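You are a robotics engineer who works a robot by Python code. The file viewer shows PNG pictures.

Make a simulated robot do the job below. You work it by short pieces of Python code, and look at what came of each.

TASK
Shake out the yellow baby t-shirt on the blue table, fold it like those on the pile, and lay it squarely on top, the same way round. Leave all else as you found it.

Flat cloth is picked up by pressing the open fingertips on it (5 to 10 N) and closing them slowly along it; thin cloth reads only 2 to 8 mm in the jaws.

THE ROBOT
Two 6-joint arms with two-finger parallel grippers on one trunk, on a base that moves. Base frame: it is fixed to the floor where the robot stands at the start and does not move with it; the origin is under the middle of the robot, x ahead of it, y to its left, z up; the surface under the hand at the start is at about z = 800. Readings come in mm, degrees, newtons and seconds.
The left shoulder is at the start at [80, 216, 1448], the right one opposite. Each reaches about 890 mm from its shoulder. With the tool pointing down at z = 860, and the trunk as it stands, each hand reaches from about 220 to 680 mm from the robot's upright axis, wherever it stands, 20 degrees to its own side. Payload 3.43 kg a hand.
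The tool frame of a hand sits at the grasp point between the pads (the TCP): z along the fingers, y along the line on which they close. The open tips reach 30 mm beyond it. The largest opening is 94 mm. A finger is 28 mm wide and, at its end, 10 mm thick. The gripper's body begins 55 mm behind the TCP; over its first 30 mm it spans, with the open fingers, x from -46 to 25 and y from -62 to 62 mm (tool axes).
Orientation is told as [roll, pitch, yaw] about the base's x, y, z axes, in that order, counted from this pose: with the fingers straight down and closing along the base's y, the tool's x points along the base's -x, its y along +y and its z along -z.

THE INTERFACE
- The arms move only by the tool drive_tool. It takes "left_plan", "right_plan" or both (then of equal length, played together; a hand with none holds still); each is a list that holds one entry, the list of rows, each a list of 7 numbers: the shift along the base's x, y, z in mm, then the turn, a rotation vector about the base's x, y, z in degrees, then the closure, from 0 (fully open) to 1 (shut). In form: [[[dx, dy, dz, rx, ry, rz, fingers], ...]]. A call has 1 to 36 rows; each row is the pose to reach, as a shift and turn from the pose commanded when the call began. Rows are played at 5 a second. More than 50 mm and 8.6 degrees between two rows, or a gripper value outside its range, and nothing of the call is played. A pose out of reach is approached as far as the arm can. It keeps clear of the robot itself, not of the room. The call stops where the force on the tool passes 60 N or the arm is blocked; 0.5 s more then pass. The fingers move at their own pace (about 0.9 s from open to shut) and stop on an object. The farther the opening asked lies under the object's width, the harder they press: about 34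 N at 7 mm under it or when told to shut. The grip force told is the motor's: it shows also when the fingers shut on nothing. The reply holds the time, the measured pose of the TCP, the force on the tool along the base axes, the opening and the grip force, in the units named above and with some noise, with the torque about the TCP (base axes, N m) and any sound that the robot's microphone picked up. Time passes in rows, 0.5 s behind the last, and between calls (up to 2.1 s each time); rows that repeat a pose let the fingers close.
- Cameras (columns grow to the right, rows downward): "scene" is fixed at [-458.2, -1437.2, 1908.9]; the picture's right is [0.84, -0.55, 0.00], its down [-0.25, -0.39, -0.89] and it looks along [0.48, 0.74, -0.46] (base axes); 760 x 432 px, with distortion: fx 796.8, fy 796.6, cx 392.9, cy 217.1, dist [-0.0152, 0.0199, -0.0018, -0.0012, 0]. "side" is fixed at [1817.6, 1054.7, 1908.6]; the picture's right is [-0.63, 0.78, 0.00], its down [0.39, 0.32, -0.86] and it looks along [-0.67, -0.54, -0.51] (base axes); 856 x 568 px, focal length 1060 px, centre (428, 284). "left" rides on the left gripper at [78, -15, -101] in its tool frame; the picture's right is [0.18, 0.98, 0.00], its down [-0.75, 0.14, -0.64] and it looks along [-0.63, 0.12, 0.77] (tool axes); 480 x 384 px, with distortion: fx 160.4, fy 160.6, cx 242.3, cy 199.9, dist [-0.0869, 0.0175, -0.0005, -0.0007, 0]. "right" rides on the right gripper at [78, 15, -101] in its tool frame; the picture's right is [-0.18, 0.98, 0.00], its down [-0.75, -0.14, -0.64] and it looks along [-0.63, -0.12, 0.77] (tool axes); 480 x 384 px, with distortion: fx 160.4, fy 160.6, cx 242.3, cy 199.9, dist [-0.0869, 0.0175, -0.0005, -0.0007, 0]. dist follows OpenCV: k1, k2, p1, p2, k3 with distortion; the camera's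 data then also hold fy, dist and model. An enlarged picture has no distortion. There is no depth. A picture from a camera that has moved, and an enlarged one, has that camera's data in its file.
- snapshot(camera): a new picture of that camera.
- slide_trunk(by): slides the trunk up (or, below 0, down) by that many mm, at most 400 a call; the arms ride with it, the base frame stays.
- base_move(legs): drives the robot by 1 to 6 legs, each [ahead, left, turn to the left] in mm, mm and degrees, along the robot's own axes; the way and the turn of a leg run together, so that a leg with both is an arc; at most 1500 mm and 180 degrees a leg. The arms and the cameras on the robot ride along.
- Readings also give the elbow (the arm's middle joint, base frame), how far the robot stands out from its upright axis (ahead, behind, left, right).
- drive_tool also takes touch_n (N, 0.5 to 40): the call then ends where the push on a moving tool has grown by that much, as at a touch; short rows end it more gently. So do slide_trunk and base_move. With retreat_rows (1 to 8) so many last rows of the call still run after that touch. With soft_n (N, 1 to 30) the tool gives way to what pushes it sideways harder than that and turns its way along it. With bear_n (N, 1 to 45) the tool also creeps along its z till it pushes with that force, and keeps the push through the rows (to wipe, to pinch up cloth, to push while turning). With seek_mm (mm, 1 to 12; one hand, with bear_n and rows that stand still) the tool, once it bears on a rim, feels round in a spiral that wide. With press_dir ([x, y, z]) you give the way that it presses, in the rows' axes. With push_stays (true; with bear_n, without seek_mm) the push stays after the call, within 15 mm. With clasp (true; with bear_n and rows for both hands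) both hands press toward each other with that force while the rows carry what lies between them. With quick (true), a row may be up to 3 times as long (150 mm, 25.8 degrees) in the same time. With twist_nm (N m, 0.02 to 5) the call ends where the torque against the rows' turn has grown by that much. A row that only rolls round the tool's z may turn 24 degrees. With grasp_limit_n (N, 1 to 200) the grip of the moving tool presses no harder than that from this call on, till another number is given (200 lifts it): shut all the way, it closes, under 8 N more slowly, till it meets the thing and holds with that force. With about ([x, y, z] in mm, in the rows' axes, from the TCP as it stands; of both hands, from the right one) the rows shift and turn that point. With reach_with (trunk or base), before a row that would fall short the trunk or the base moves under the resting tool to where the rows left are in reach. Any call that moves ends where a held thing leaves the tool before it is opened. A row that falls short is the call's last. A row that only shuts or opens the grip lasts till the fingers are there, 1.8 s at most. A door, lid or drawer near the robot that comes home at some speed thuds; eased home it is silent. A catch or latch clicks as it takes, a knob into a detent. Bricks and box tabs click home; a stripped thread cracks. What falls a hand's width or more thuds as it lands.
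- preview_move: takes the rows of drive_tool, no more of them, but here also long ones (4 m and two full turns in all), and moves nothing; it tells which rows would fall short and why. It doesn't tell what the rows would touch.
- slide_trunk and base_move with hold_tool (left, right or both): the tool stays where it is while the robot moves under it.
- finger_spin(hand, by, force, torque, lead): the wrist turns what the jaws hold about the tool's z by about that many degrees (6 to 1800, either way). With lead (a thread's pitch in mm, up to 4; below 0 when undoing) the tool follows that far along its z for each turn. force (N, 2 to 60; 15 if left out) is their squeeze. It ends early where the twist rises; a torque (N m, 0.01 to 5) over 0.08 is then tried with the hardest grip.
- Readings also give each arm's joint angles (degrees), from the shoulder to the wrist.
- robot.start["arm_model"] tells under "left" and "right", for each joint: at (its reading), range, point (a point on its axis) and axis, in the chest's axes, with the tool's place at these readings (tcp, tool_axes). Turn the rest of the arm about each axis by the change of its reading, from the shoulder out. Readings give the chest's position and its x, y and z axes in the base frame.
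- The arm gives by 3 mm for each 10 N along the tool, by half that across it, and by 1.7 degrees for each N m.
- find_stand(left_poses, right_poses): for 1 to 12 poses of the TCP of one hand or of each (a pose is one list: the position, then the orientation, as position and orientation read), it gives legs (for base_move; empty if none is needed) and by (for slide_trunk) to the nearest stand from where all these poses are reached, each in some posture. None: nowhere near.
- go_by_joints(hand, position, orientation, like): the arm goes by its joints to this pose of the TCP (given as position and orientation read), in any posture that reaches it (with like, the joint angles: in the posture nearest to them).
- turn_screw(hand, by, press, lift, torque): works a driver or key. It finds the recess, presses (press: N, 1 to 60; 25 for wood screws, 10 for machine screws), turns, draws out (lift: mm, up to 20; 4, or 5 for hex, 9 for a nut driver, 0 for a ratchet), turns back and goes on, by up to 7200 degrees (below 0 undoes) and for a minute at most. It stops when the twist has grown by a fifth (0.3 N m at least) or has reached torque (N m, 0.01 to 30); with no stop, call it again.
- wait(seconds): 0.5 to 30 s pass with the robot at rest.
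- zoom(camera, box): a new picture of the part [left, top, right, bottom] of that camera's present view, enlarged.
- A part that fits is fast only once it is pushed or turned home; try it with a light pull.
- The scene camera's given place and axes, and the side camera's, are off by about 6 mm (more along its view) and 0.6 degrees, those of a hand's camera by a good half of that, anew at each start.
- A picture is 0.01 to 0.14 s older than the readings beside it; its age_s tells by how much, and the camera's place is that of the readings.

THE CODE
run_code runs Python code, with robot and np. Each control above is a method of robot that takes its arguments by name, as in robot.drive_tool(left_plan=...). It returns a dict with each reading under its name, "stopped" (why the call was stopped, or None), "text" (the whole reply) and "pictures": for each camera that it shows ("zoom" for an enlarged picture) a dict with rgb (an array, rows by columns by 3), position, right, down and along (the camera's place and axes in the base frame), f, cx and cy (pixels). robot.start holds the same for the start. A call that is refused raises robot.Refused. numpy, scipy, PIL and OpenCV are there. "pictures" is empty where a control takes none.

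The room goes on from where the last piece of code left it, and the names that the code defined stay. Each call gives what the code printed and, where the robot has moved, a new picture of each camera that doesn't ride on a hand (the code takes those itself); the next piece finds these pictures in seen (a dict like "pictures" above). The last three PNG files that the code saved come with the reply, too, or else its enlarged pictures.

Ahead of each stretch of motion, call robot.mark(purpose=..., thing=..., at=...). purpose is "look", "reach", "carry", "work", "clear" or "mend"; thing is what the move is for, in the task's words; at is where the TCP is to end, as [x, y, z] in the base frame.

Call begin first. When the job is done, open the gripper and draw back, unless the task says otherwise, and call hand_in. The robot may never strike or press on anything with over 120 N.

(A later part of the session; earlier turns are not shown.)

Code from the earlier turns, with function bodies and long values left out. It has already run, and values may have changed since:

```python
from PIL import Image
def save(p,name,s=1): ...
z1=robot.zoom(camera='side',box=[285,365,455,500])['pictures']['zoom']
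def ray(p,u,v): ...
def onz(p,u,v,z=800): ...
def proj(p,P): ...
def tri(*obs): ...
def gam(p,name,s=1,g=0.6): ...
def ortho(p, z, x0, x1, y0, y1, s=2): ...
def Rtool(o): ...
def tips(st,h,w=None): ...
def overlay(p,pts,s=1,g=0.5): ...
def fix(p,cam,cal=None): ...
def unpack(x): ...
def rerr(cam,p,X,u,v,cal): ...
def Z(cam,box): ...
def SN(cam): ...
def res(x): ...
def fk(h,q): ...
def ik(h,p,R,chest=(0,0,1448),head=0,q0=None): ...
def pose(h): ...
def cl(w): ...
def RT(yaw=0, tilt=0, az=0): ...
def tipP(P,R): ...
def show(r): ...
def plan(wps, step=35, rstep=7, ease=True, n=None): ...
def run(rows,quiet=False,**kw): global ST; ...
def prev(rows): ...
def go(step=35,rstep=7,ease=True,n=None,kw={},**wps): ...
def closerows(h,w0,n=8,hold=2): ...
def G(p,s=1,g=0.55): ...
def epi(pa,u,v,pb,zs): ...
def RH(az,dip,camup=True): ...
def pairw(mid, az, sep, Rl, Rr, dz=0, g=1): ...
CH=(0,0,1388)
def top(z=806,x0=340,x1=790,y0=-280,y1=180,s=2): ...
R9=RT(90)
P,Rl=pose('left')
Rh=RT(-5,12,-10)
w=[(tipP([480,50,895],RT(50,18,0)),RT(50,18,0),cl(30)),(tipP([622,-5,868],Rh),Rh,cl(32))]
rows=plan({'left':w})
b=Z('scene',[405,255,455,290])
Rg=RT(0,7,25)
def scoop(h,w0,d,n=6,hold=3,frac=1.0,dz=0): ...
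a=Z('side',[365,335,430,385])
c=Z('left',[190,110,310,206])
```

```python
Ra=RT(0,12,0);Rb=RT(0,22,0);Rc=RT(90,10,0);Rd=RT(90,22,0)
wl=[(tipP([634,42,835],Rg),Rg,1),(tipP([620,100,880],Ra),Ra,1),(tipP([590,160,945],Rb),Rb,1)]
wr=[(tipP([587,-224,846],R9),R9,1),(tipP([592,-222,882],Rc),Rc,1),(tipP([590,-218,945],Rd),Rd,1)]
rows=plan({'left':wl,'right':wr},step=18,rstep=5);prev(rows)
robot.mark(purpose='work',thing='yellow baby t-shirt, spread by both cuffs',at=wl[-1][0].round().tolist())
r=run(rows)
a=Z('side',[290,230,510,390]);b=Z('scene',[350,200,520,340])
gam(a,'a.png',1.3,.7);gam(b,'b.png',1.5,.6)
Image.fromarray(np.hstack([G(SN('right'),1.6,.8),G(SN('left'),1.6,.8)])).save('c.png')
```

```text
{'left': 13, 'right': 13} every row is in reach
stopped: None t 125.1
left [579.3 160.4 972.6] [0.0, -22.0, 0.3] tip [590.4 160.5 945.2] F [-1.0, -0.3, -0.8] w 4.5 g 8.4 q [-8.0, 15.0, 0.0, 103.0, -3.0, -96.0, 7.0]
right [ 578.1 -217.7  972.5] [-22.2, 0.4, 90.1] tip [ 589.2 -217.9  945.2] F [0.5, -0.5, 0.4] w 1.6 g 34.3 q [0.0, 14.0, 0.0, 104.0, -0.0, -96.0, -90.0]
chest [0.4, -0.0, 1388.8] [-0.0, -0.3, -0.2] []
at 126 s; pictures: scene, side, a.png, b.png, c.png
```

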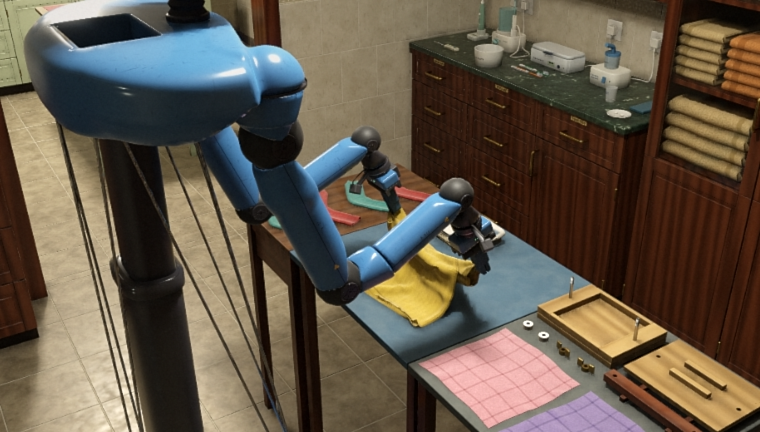

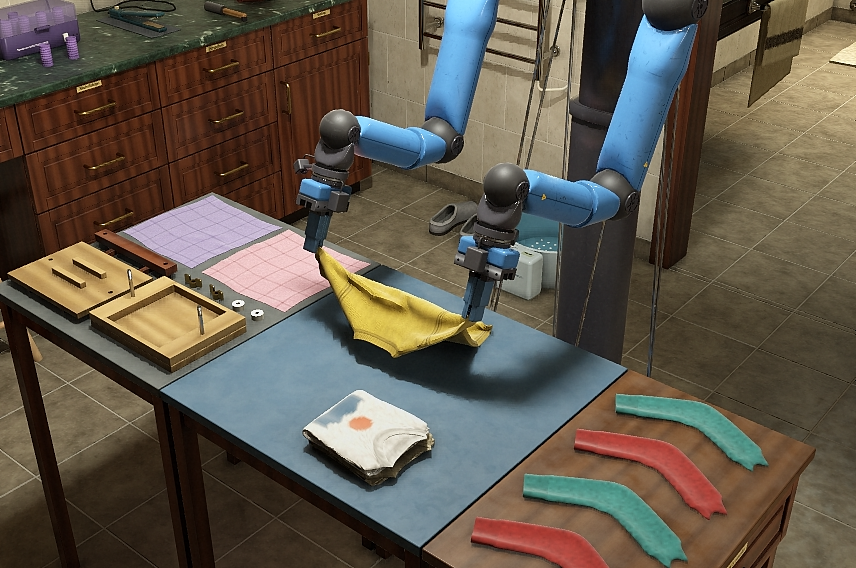

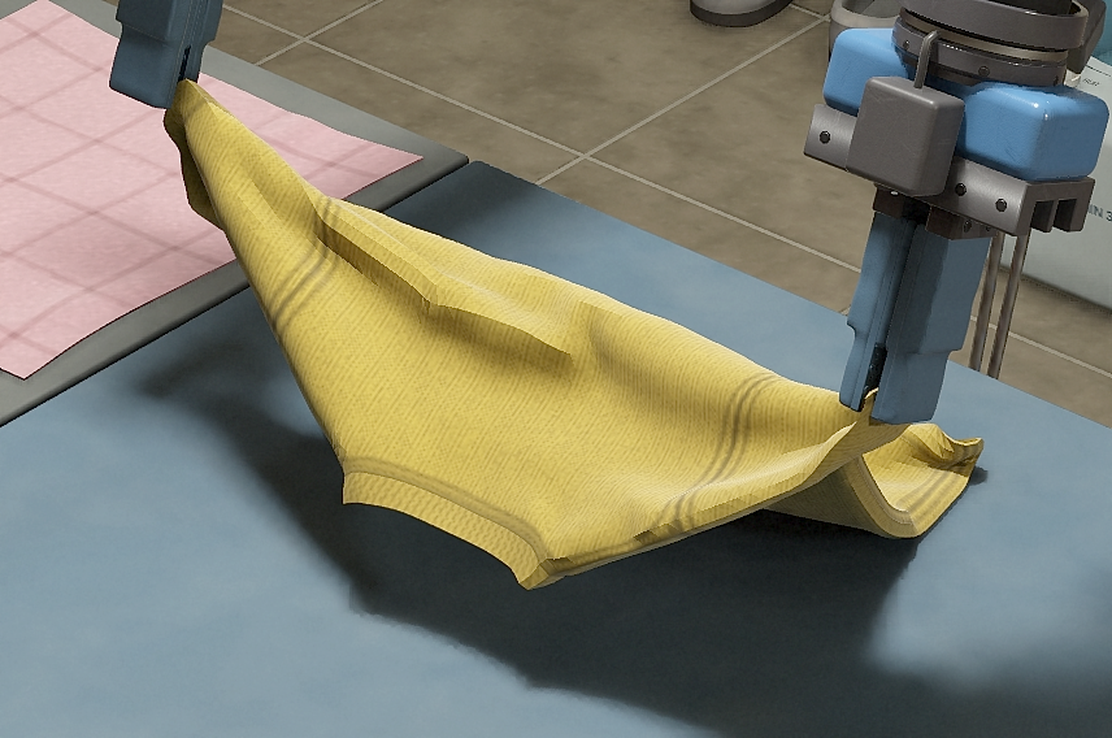

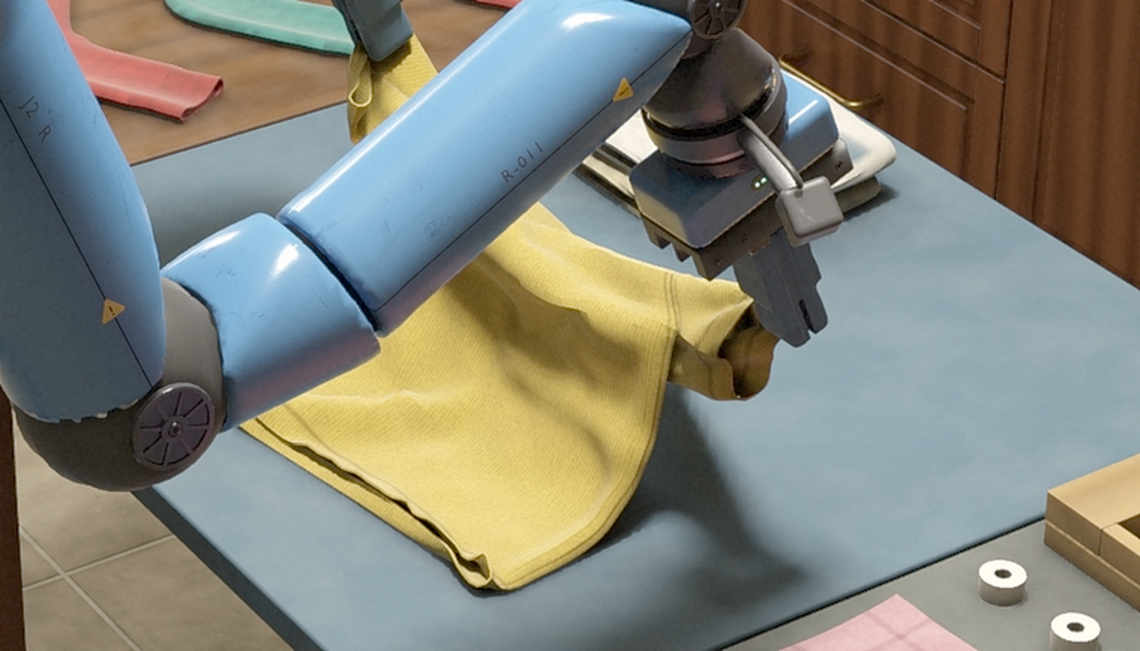

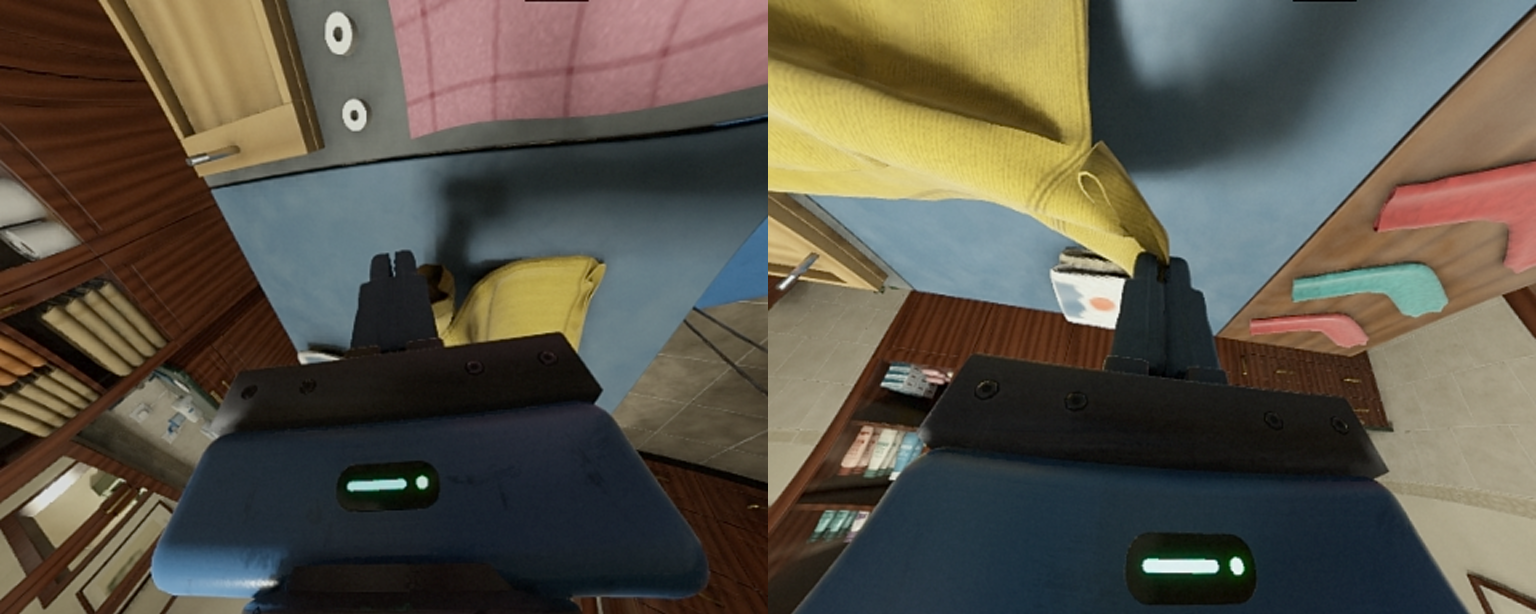

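```python
def ony(p,u,v,y):
    o,d=ray(p,u,v);return (o+d*(y-o[1])/d[1]).round(1)
for y in(-80,-72,-64): print(ony(a,345/1.3,502/1.3,y),ony(a,528/1.3,588/1.3,y+86))
print('hem R',onz(b,490/1.5,588/1.5,805).round(),'hem L',onz(a,982/1.3,440/1.3,815).round(),onz(b,245/1.5,425/1.5,805).round())
print(tri((a,345/1.3,502/1.3),(SN('left'),0,125))) 
```

```text
[627.8 -80.  825.5] [615.5   6.  814.4]
[636.2 -72.  833.1] [624.7  14.  822.8]
[644.6 -64.  840.8] [633.8  22.  831.1]
hem R [ 446. -157.  805.] hem L [415.  82. 815.] [422.  44. 805.]
(array([634.5, -86.8, 872.8]), [40.6, 40.6])
at 126 s; pictures: none, as the robot has not moved
```

```python
Rb=RT(0,35,0);Rd=RT(90,35,0)
wl=[(tipP([575,152,915],RT(0,30,0)),RT(0,30,0),1),(tipP([562,146,885],Rb),Rb,1)]
wr=[(tipP([575,-228,915],RT(90,30,0)),RT(90,30,0),1),(tipP([562,-234,885],Rd),Rd,1)]
robot.mark(purpose='work',thing='yellow baby t-shirt, lay flat by the cuffs',at=wl[-1][0].round().tolist())
r=go(left=wl,right=wr,step=14,rstep=4)
a=Z('side',[290,230,510,390]);b=Z('scene',[350,200,520,340])
gam(a,'a.png',1.3,.7);gam(b,'b.png',1.5,.6)
```

```text
stopped: None t 127.7
left [545.  145.5 908.8] [0.0, -34.6, 0.1] tip [561.8 145.5 884.5] F [-1.4, 0.9, 1.2] w 4.5 g 8.7 q [-11.0, 0.0, 0.0, 105.0, -7.0, -72.0, 12.0]
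right [ 545.3 -234.4  909.2] [-35.0, -0.3, 90.2] tip [ 562.2 -234.2  885. ] F [-0.6, 0.8, 1.0] w 1.6 g 34.1 q [3.0, -1.0, 0.0, 107.0, 2.0, -71.0, -94.0]
chest [0.2, -0.1, 1388.8] [-0.0, -0.3, -0.2] []
at 128 s; pictures: scene, side, a.png, b.png
```

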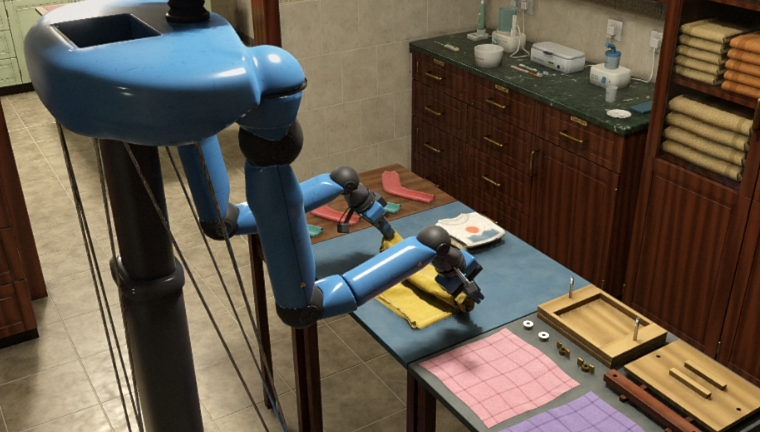

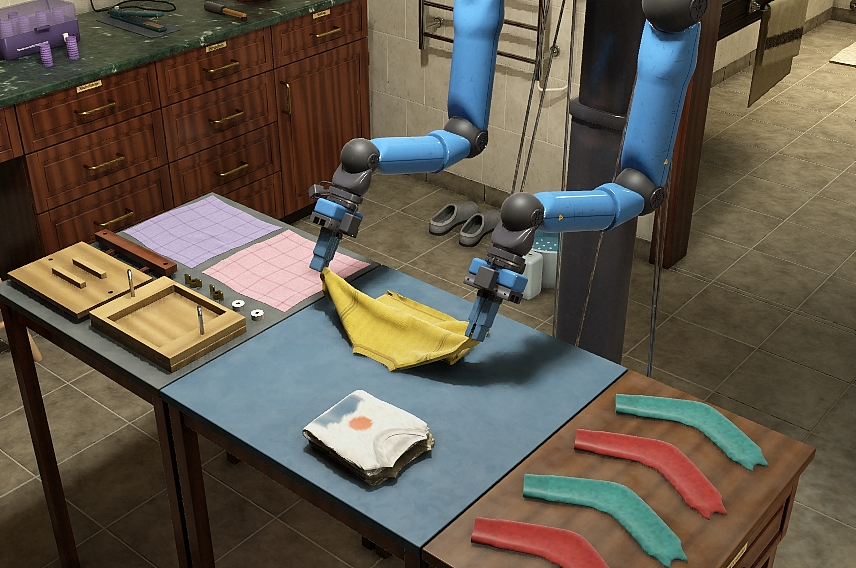

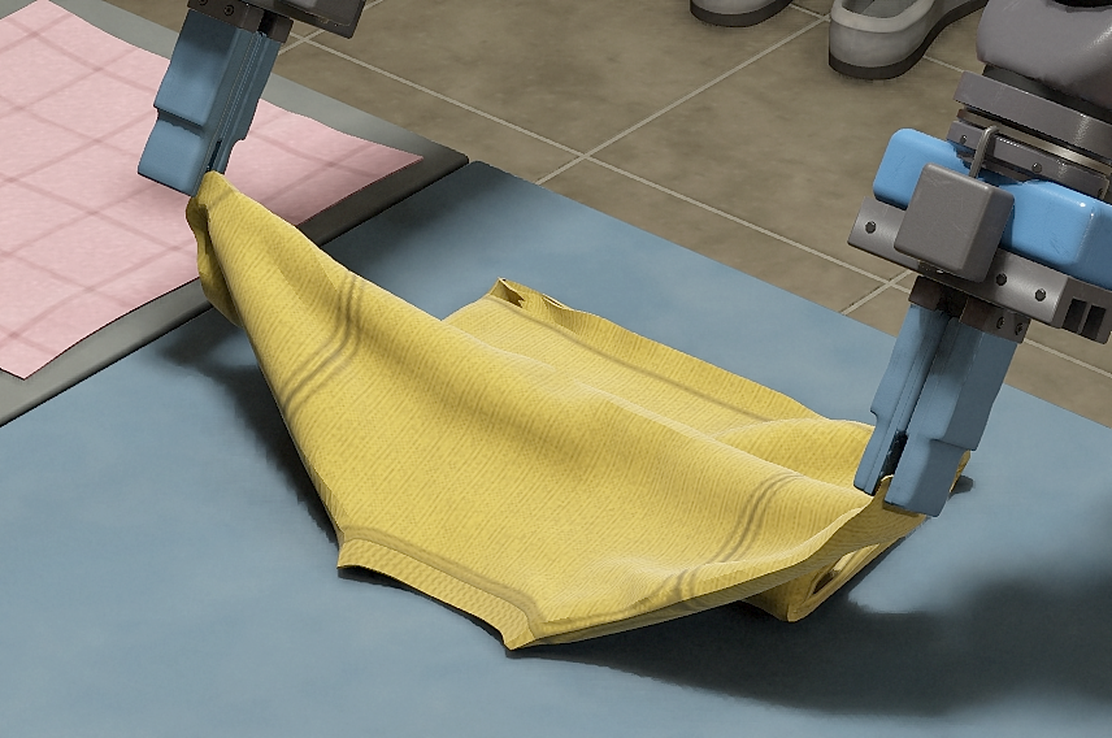

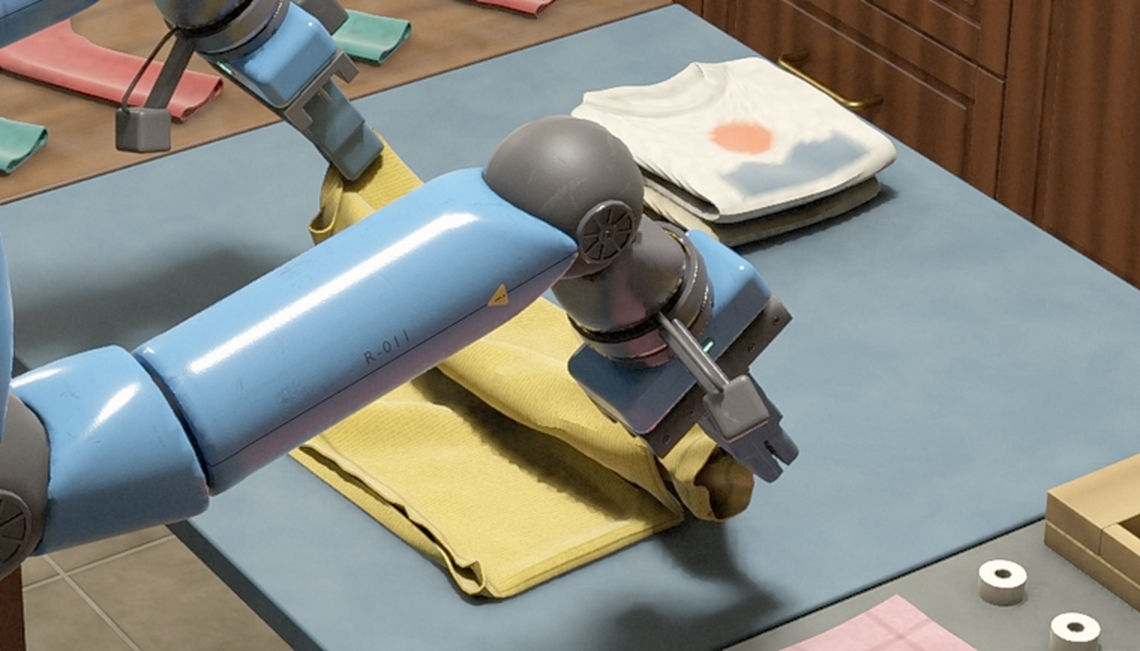

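```python
print('hem R',tri((a,503/1.3,279/1.3),(b,455/1.5,570/1.5)),onz(b,488/1.5,597/1.5,803).round(),onz(b,290/1.5,450/1.5,803).round())
print('hem L',onz(a,968/1.3,455/1.3,815).round())
print('collar',onz(a,338/1.3,567/1.3,804).round(),onz(a,510/1.3,650/1.3,804).round())
print('pile corners',tri((fix(z1,'side'),385,104),(b,730/1.5,222/1.5)), onz(b,735/1.5,245/1.5,802).round(), onz(b,880/1.5,185/1.5,808).round())
Image.fromarray(np.hstack([ortho(a,805,350,780,-260,180,1.7),ortho(b,805,350,780,-260,180,1.7)])).save('a.png')
```

```text
hem R (array([ 436. , -152.8,  815.7]), [7.3, 7.3]) [ 443. -161.  803.] [431.  12. 803.]
hem L [428.  84. 815.]
collar [641. -73. 804.] [641.  18. 804.]
pile corners (array([750.4,  40.2, 833.3]), [3.8, 3.8]) [773.  56. 802.] [886.  57. 808.]
at 128 s; pictures: a.png
```

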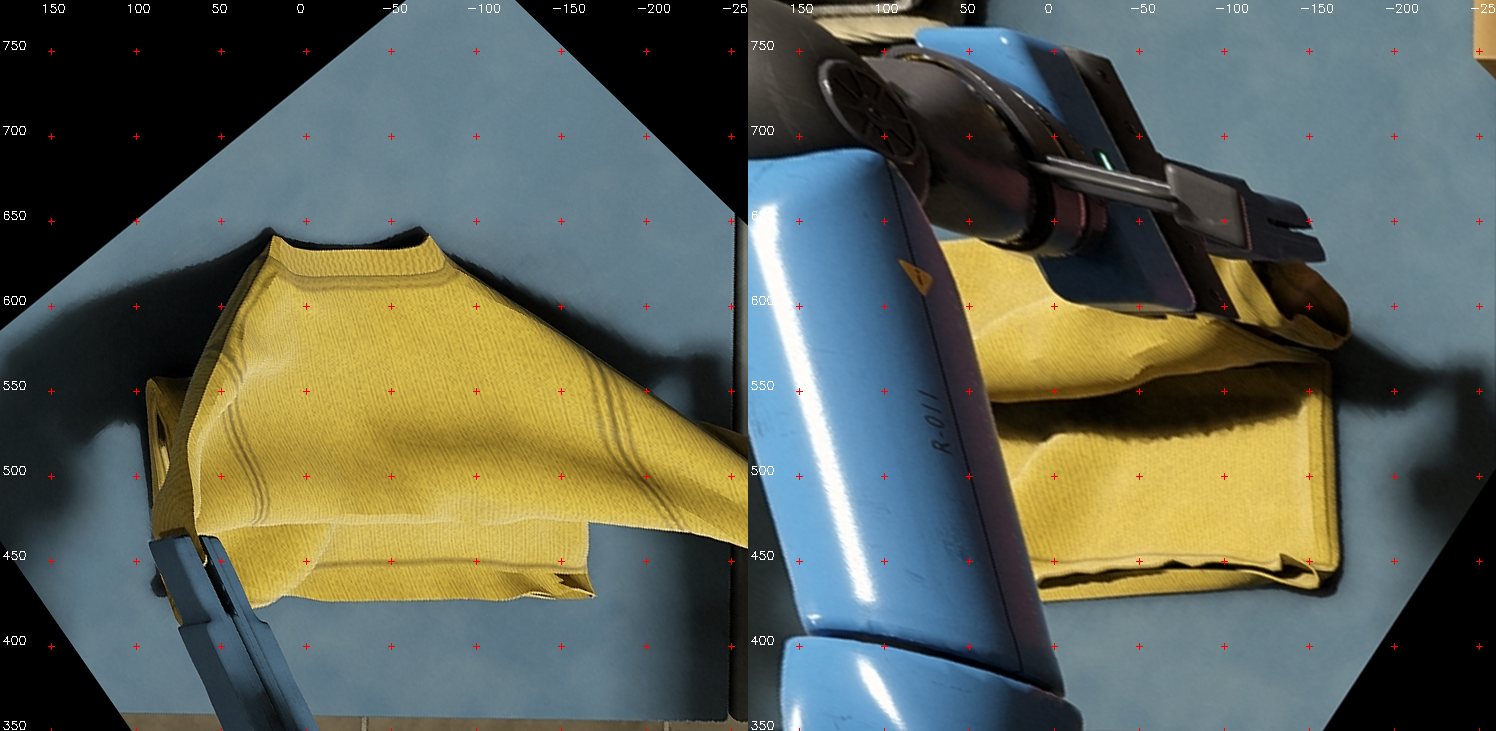

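```python
def lr(x,yl,yr,z,t): 
    A=RT(0,t,0);B=RT(90,t,0);return (tipP([x,yl,z],A),A,1),(tipP([x,yr,z],B),B,1)
W=[lr(600,138,-244,880,28),lr(640,131,-252,860,20),lr(664,128,-255,836,14)]
rows=plan({'left':[w[0] for w in W],'right':[w[1] for w in W]},step=14,rstep=4);prev(rows)
robot.mark(purpose='work',thing='yellow baby t-shirt, lay flat by the cuffs',at=W[-1][0][0].round().tolist())
r=run(rows)
(a,ia),(b,ib)=top(x0=380,x1=820,y0=-290,y1=190,s=2)
gam(a,'a.png',1.3,.8);gam(b,'b.png',1.5,.7);Image.fromarray(ia).save('c.png')
```

```text
{'left': 10, 'right': 10} every row is in reach
stopped: None t 130.4
left [656.2 128.  864.7] [-0.1, -14.4, 0.2] tip [663.5 128.  836.1] F [-0.9, -0.6, 0.5] w 4.5 g 8.6 q [-10.0, 30.0, 0.0, 61.0, -2.0, -77.0, 10.0]
right [ 656.9 -255.3  865.2] [-14.1, 0.3, 90.0] tip [ 664.1 -255.4  836.6] F [0.0, 0.5, 0.0] w 1.6 g 33.6 q [4.0, 29.0, 0.0, 63.0, 1.0, -78.0, -94.0]
chest [0.4, -0.0, 1388.8] [-0.0, -0.3, -0.2] []
at 130 s; pictures: scene, side, a.png, b.png, c.png
```

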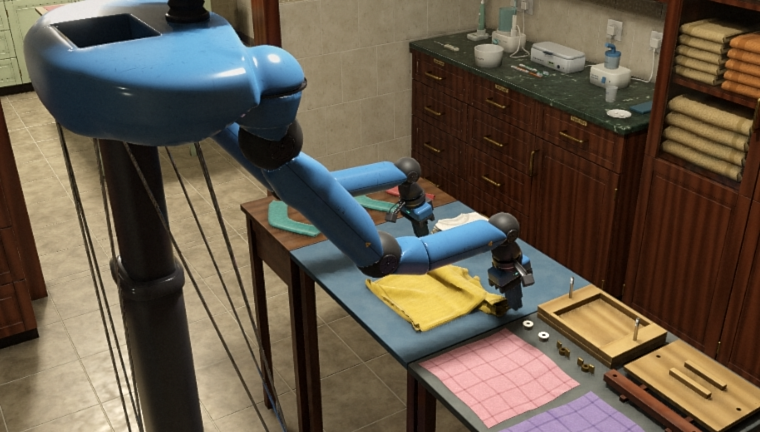

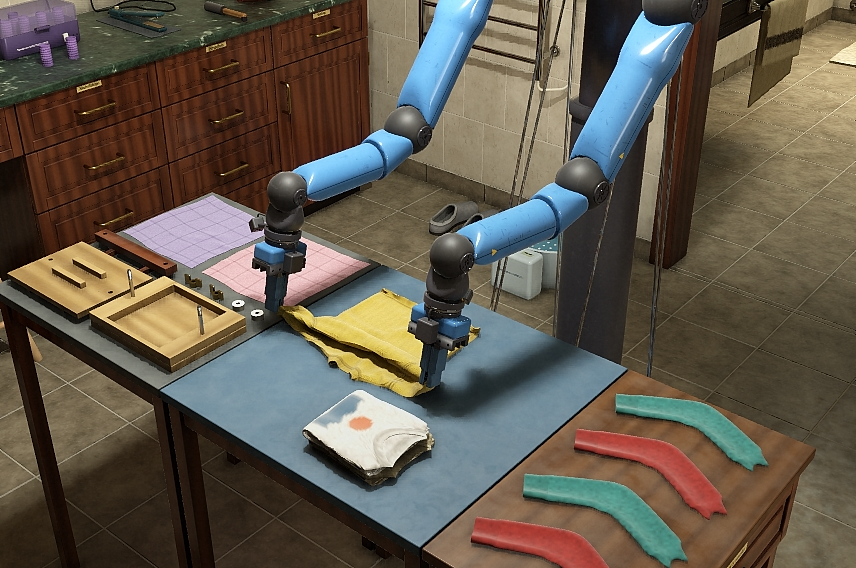

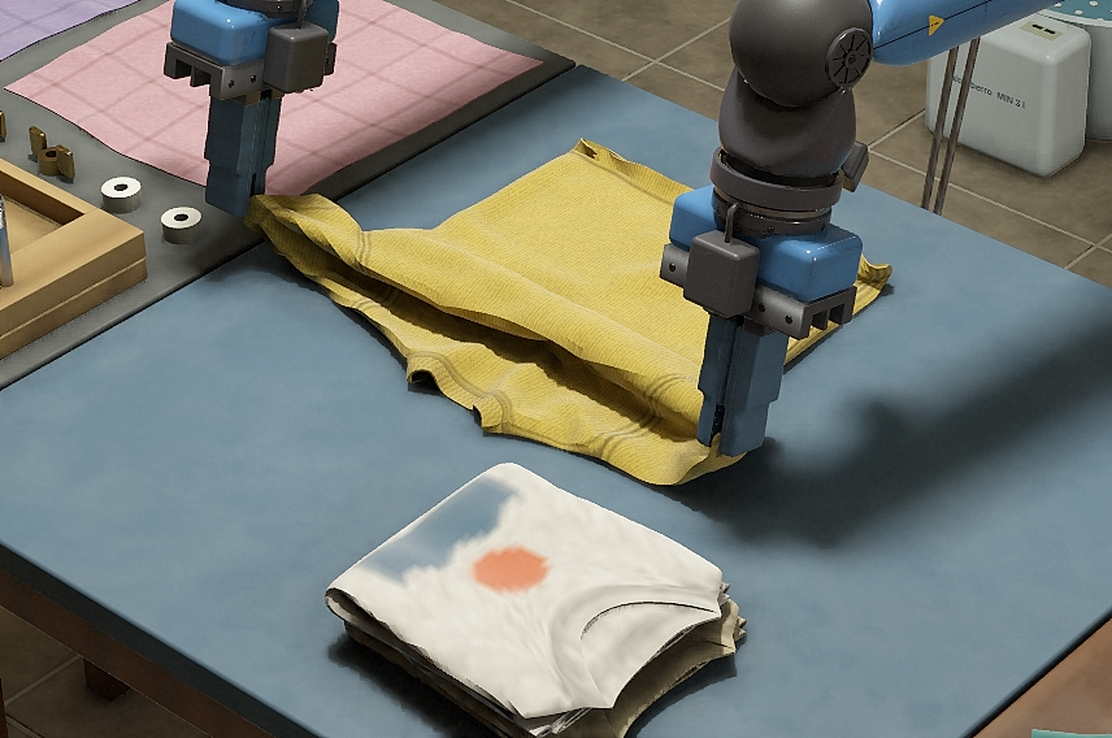

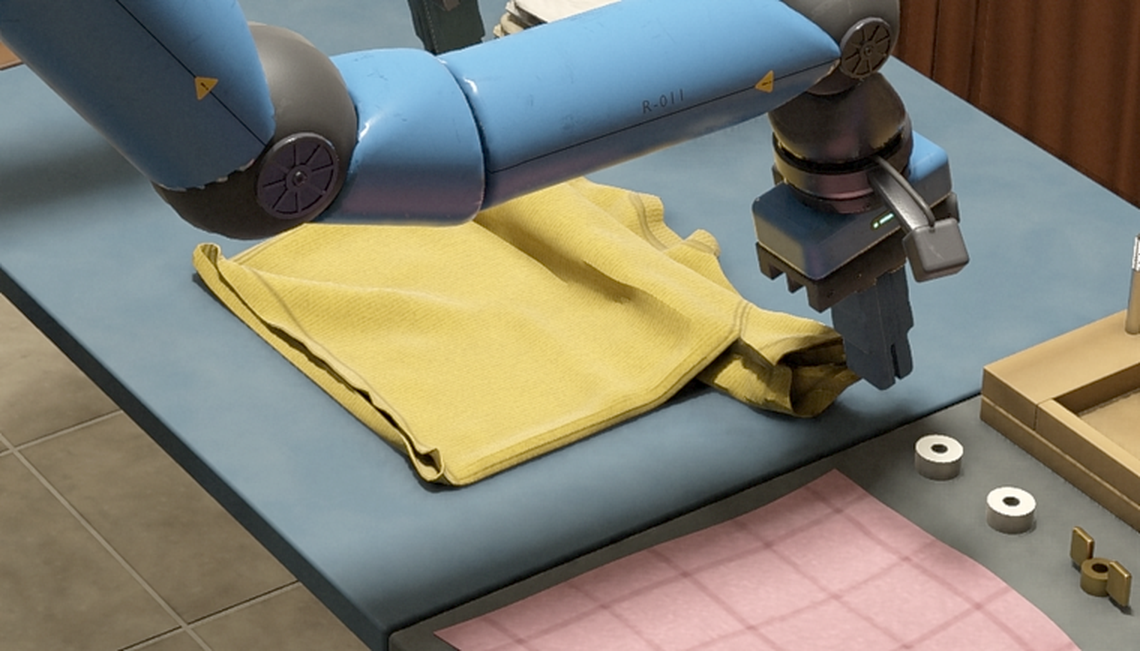

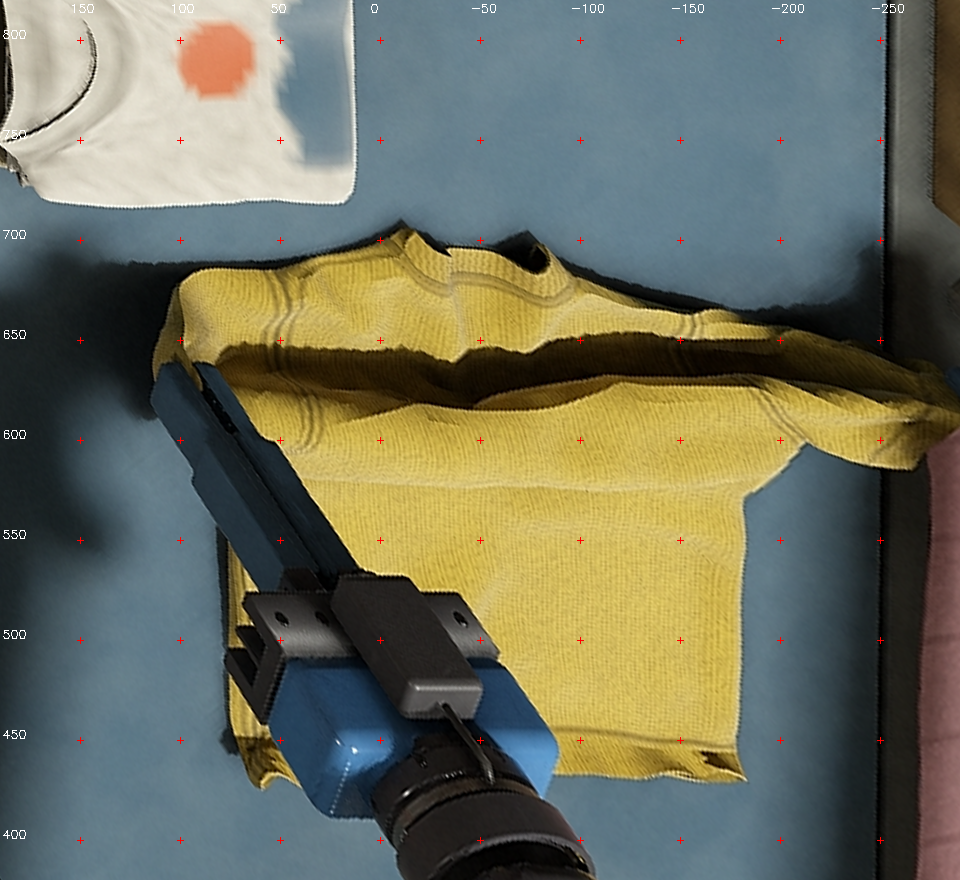

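```python
robot.mark(purpose='reach',thing='yellow baby t-shirt, shoulders',at=pose('left')[0].round().tolist())
ST=robot.base_move(legs=[[150,46,0]],hold_tool='both');show(ST);print(ST['stands out'])
CH=tuple(ST['chest position'])
a=Z('side',[270,290,450,410]);gam(a,'a.png',1.3,.7)
Image.fromarray(np.hstack([G(SN('right'),1.6,.8),G(SN('left'),1.6,.8)])).save('c.png')
```

```text
stopped: None t 134.2
left [658.6 128.4 865.2] [0.0, -14.5, 0.2] tip [666.  128.4 836.6] F [-0.3, -0.4, 0.0] w 4.5 g 8.3 q [-20.0, 7.0, 0.0, 95.0, -5.0, -88.0, 19.0]
right [ 659.7 -254.9  864.5] [-13.9, 0.0, 90.0] tip [ 666.8 -254.9  835.9] F [0.6, 2.2, -0.6] w 1.6 g 34.2 q [13.0, 5.0, 0.0, 97.0, 3.0, -89.0, -102.0]
chest [152.5, 45.7, 1388.8] [154.3, 43.7, -0.2] []
[540.0, 380.0, 350.0, 400.0]
at 134 s; pictures: scene, side, a.png, c.png
```

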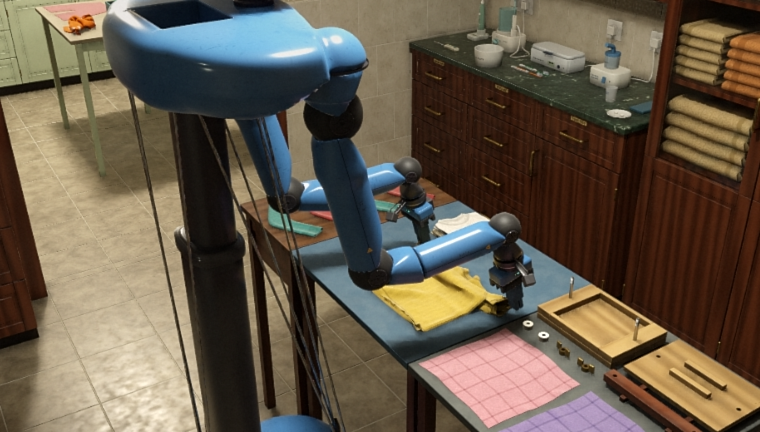

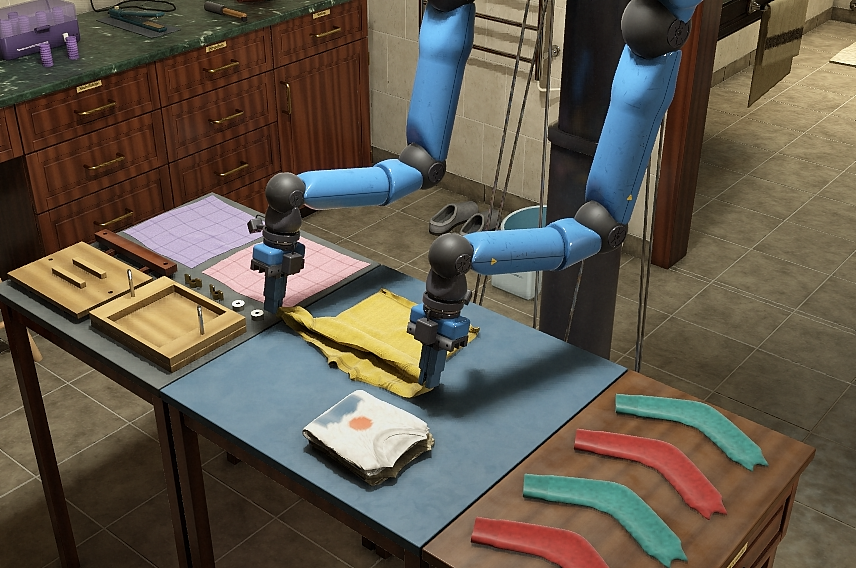

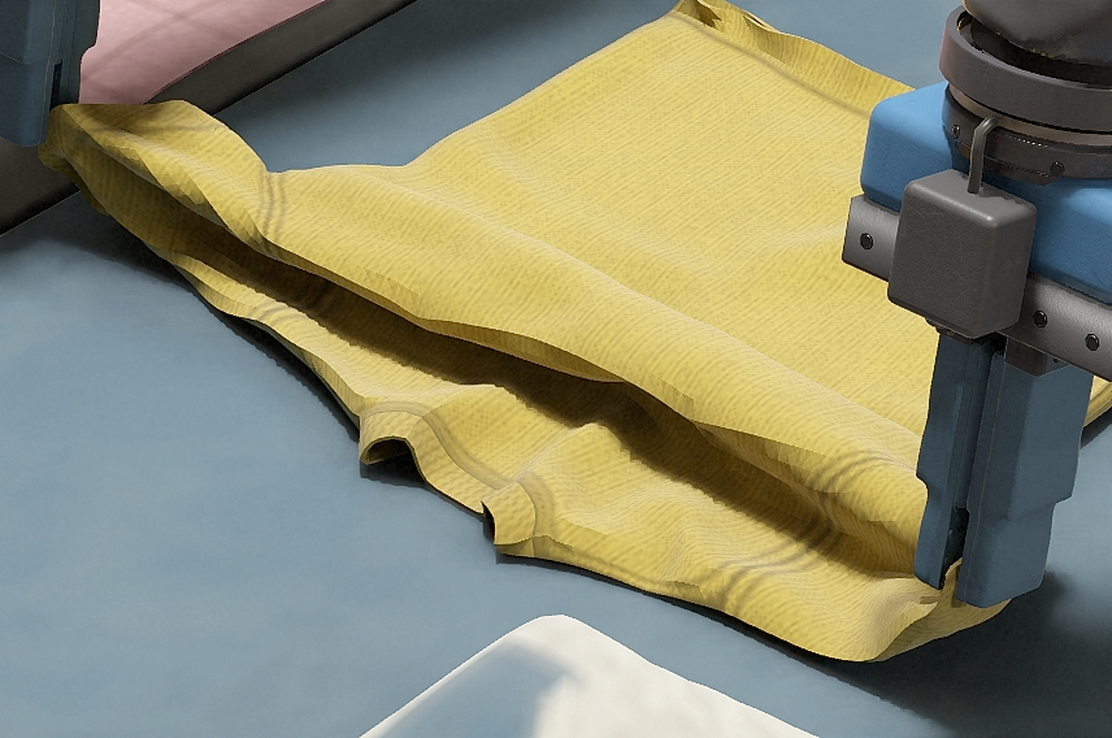

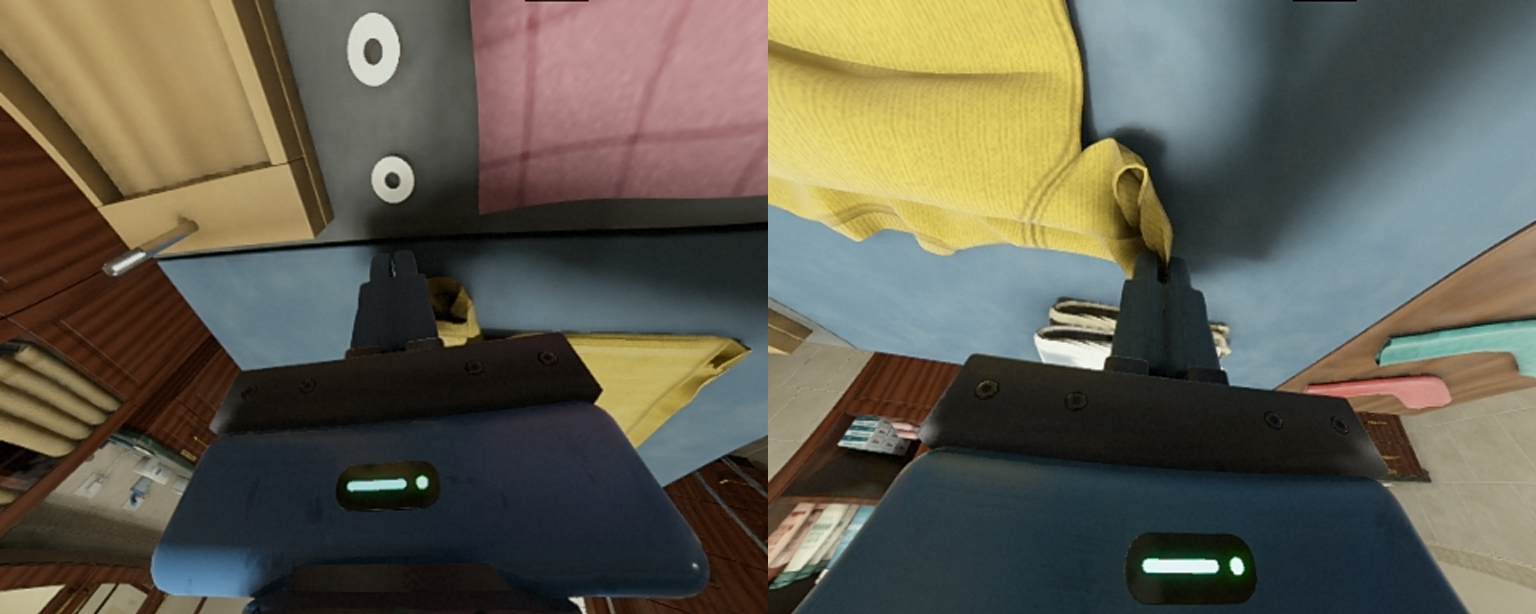

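```python
l,r_=lr(634,130,-254,828,8)
robot.mark(purpose='work',thing='yellow baby t-shirt, lay the sleeves down',at=l[0].round().tolist())
go(left=[l],right=[r_],step=12,kw=dict(quiet=True))
robot.mark(purpose='clear',thing='yellow baby t-shirt, cuffs',at=(l[0]+[0,5,40]).round().tolist())
rl=np.array([[0,2,0,0,0,0,cl(18)],[0,4,0,0,0,0,cl(24)],[0,7,8,0,0,0,cl(24)],[2,8,32,0,0,0,cl(26)]])
rr=np.array([[0,0,0,0,0,0,cl(14)],[0,-2,0,0,0,0,cl(20)],[0,-8,8,0,0,0,cl(20)],[2,-10,32,0,0,0,cl(24)]])
run({'left':rl,'right':rr},quiet=True)
RLs=RT(-72);RRs=RT(72)
robot.mark(purpose='reach',thing='yellow baby t-shirt, shoulders',at=[690,38,905])
r=go(left=[(tipP([665,95,885],RT(-35)),RT(-35),cl(30)),(tipP([692,38,875],RLs),RLs,cl(34))],right=[(tipP([660,-200,885],RT(80)),RT(80),cl(30)),(tipP([682,-135,875],RRs),RRs,cl(34))])
a=Z('side',[275,290,455,410]);gam(a,'a.png',1.3,.7)
c=Z('left',[140,70,340,230]);d=Z('right',[140,70,340,230])
Image.fromarray(np.hstack([ortho(c,806,600,760,-40,160,4),ortho(d,806,600,760,-260,-60,4)])).save('b.png')
Image.fromarray(ortho(a,806,560,760,-280,170,3)).save('c.png')
```

```text
stopped: None t 140.1
left [692.1  38.7 904.4] [0.0, 0.0, -72.1] tip [692.1  38.7 874.9] F [-1.3, -0.5, -0.7] w 32.6 g 0.0 q [-26.0, 26.0, 0.0, 76.0, 0.0, -102.0, -46.0]
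right [ 682.9 -134.4  904.6] [0.1, 0.0, 72.0] tip [ 682.9 -134.4  875.1] F [0.8, 0.6, -0.3] w 33.7 g 0.0 q [-4.0, 16.0, 0.0, 91.0, 0.0, -107.0, -68.0]
chest [153.2, 46.1, 1388.8] [154.2, 43.7, -0.2] []
at 140 s; pictures: scene, side, a.png, b.png, c.png
```

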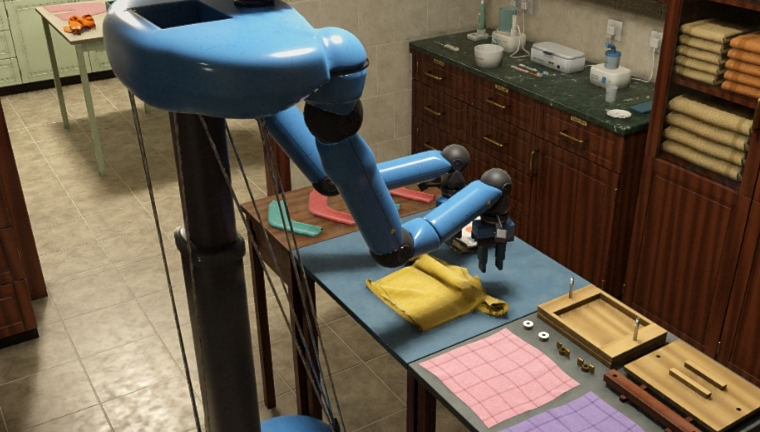

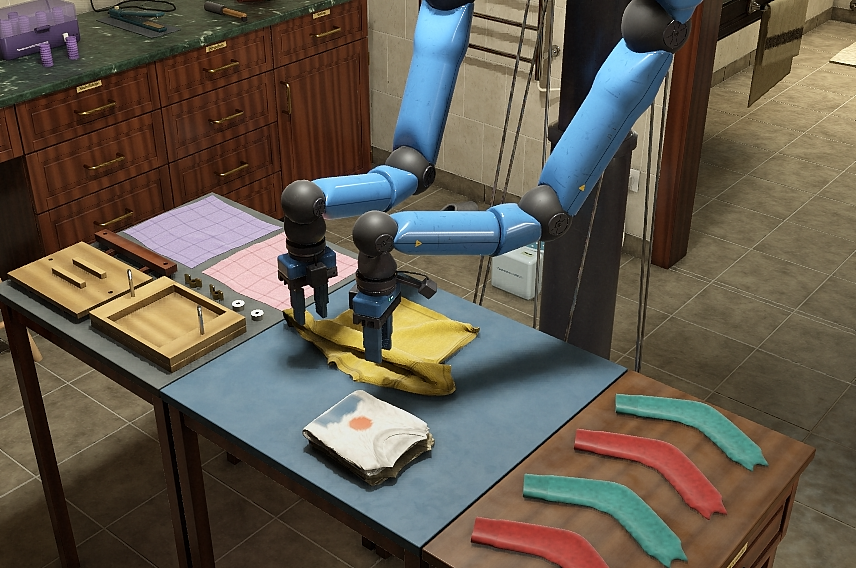

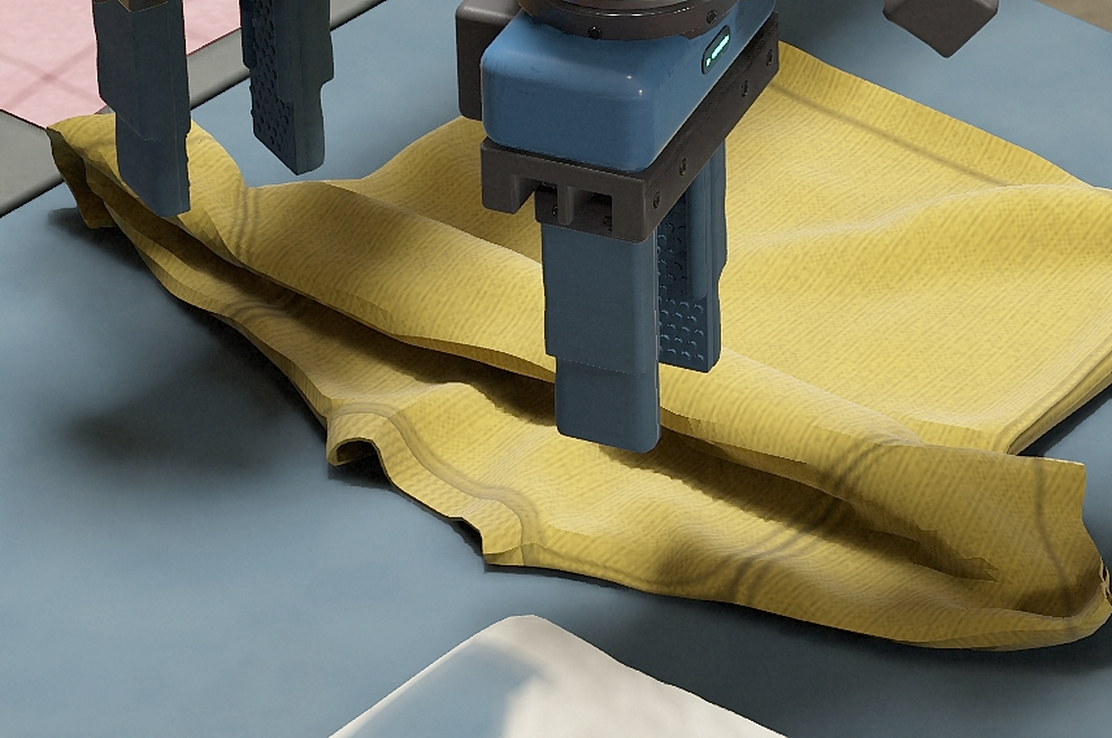

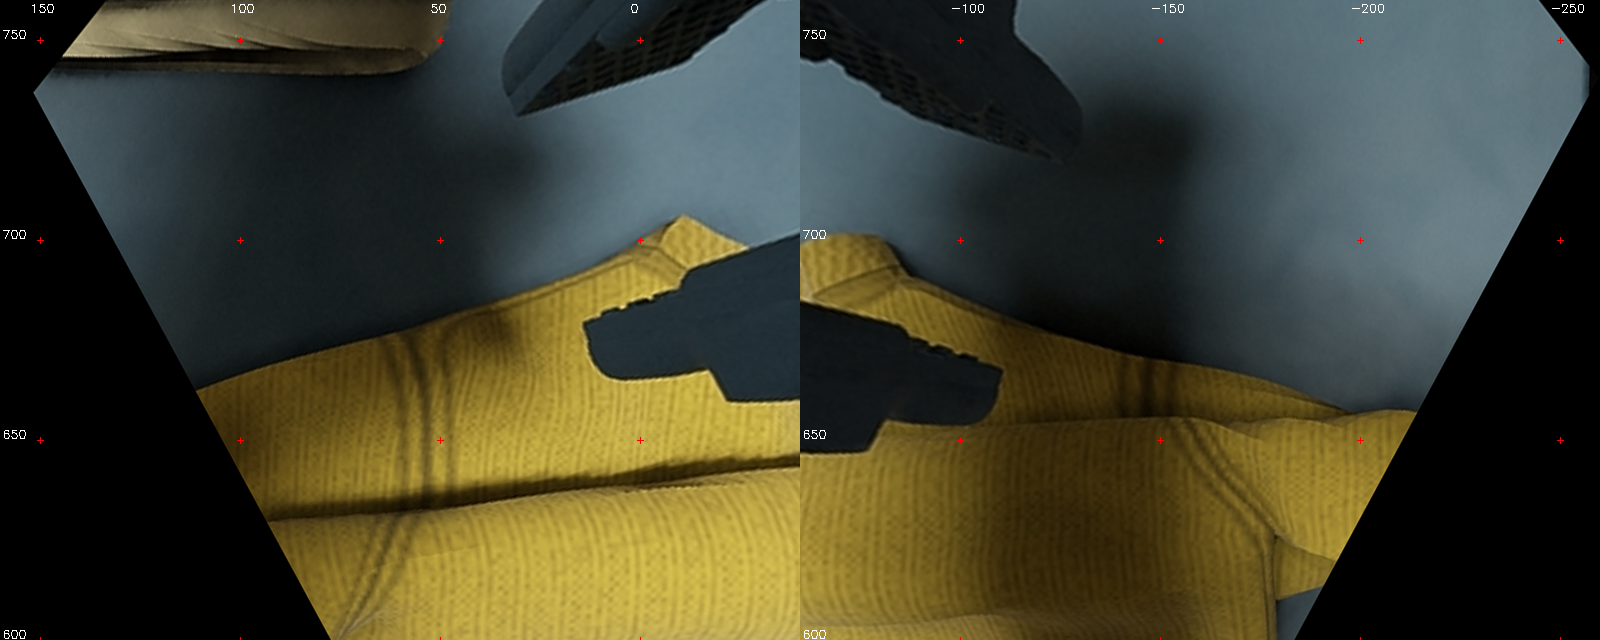

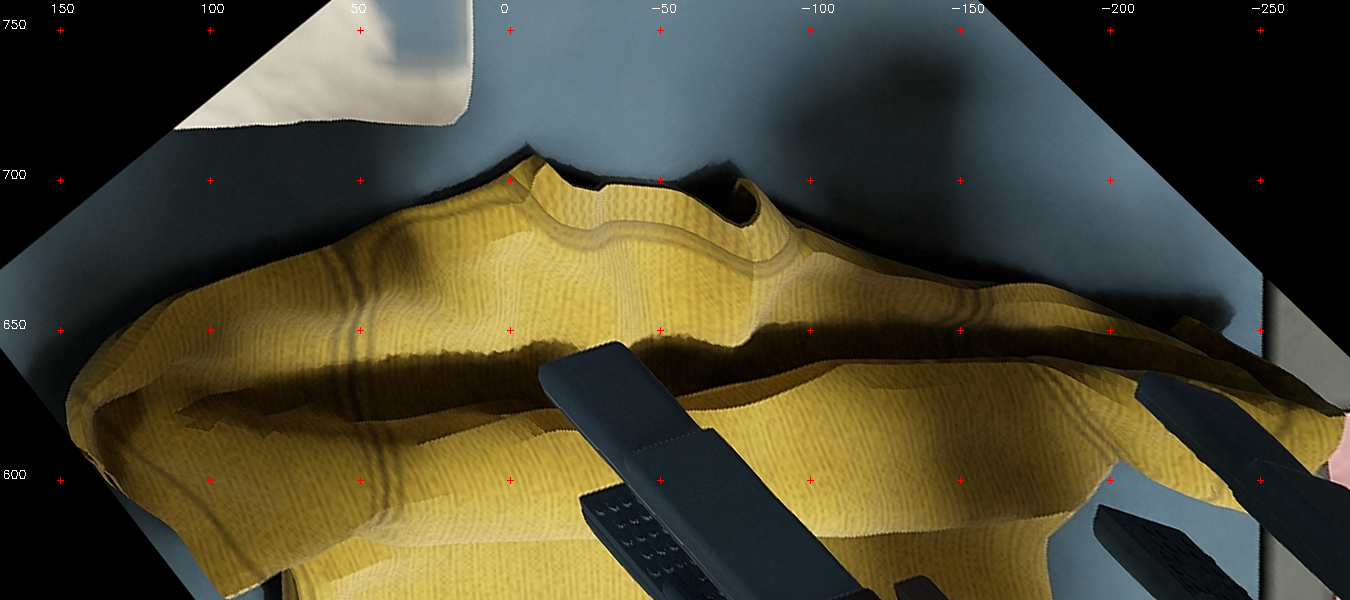

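```python
def dirv(az): return np.array([np.cos(np.radians(az)),np.sin(np.radians(az)),0])
EL=np.array([685.5,33,0]);nL=dirv(18);ER=np.array([681,-110,0]);nR=dirv(-18)
RLs=RT(-72,6,198);RRs=RT(72,6,162)
cL=EL-6*nL;cR=ER-4*nR
wl=[(tipP(cL+4*nL+[0,0,835],RLs),RLs,cl(28)),(tipP(cL+[0,0,812],RLs),RLs,cl(28)),(tipP(cL+[0,0,802.5],RLs),RLs,cl(28))]
wr=[(tipP(cR+8*nR+[0,0,835],RRs),RRs,cl(26)),(tipP(cR+[0,0,812],RRs),RRs,cl(26)),(tipP(cR+[0,0,802.5],RRs),RRs,cl(26))]
rows=plan({'left':wl,'right':wr},step=14);prev(rows)
robot.mark(purpose='reach',thing='yellow baby t-shirt, shoulders',at=wl[-1][0].round().tolist())
r=run(rows)
c=Z('left',[190,110,310,206]);d=Z('right',[180,110,300,206])
r=run({'left':scoop('left',28,-nL,n=5,frac=.9),'right':scoop('right',26,-nR,n=5,frac=.9)})
c2=Z('left',[190,110,310,206]);d2=Z('right',[180,110,300,206])
Image.fromarray(np.vstack([np.hstack([G(c,1.3),G(d,1.3)]),np.hstack([G(c2,1.3),G(d2,1.3)])])).save('b.png')
a=Z('side',[275,290,455,410]);gam(a,'a.png',1.3,.7)
```

```text
{'left': 7, 'right': 7} every row is in reach
stopped: None t 141.9
left [682.5  31.7 832.3] [-6.1, -0.2, -72.1] tip [679.5  30.6 803. ] F [-0.4, 0.7, 1.3] w 29.3 g 0.0 q [-25.0, 28.0, 0.0, 59.0, 4.0, -92.0, -47.0]
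right [ 679.3 -109.6  832.3] [5.8, -0.1, 72.0] tip [ 676.5 -108.6  803. ] F [-0.8, -0.6, 1.7] w 26.5 g 0.1 q [-6.0, 18.0, 0.0, 74.0, 2.0, -98.0, -65.0]
chest [152.9, 46.2, 1388.9] [154.2, 43.7, -0.2] []
stopped: None t 143.6
left [672.6  28.5 832.2] [-6.0, -0.2, -72.1] tip [669.7  27.5 802.9] F [1.2, 0.2, 1.1] w 2.3 g 34.0 q [-26.0, 27.0, 0.0, 62.0, 4.0, -93.0, -46.0]
right [ 669.9 -106.4  832.6] [5.8, -0.1, 72.0] tip [ 667.1 -105.4  803.3] F [0.6, 0.1, 0.7] w 2.3 g 33.7 q [-7.0, 17.0, 0.0, 77.0, 2.0, -99.0, -65.0]
chest [152.8, 46.1, 1388.8] [154.2, 43.7, -0.2] []
at 144 s; pictures: scene, side, b.png, a.png
```

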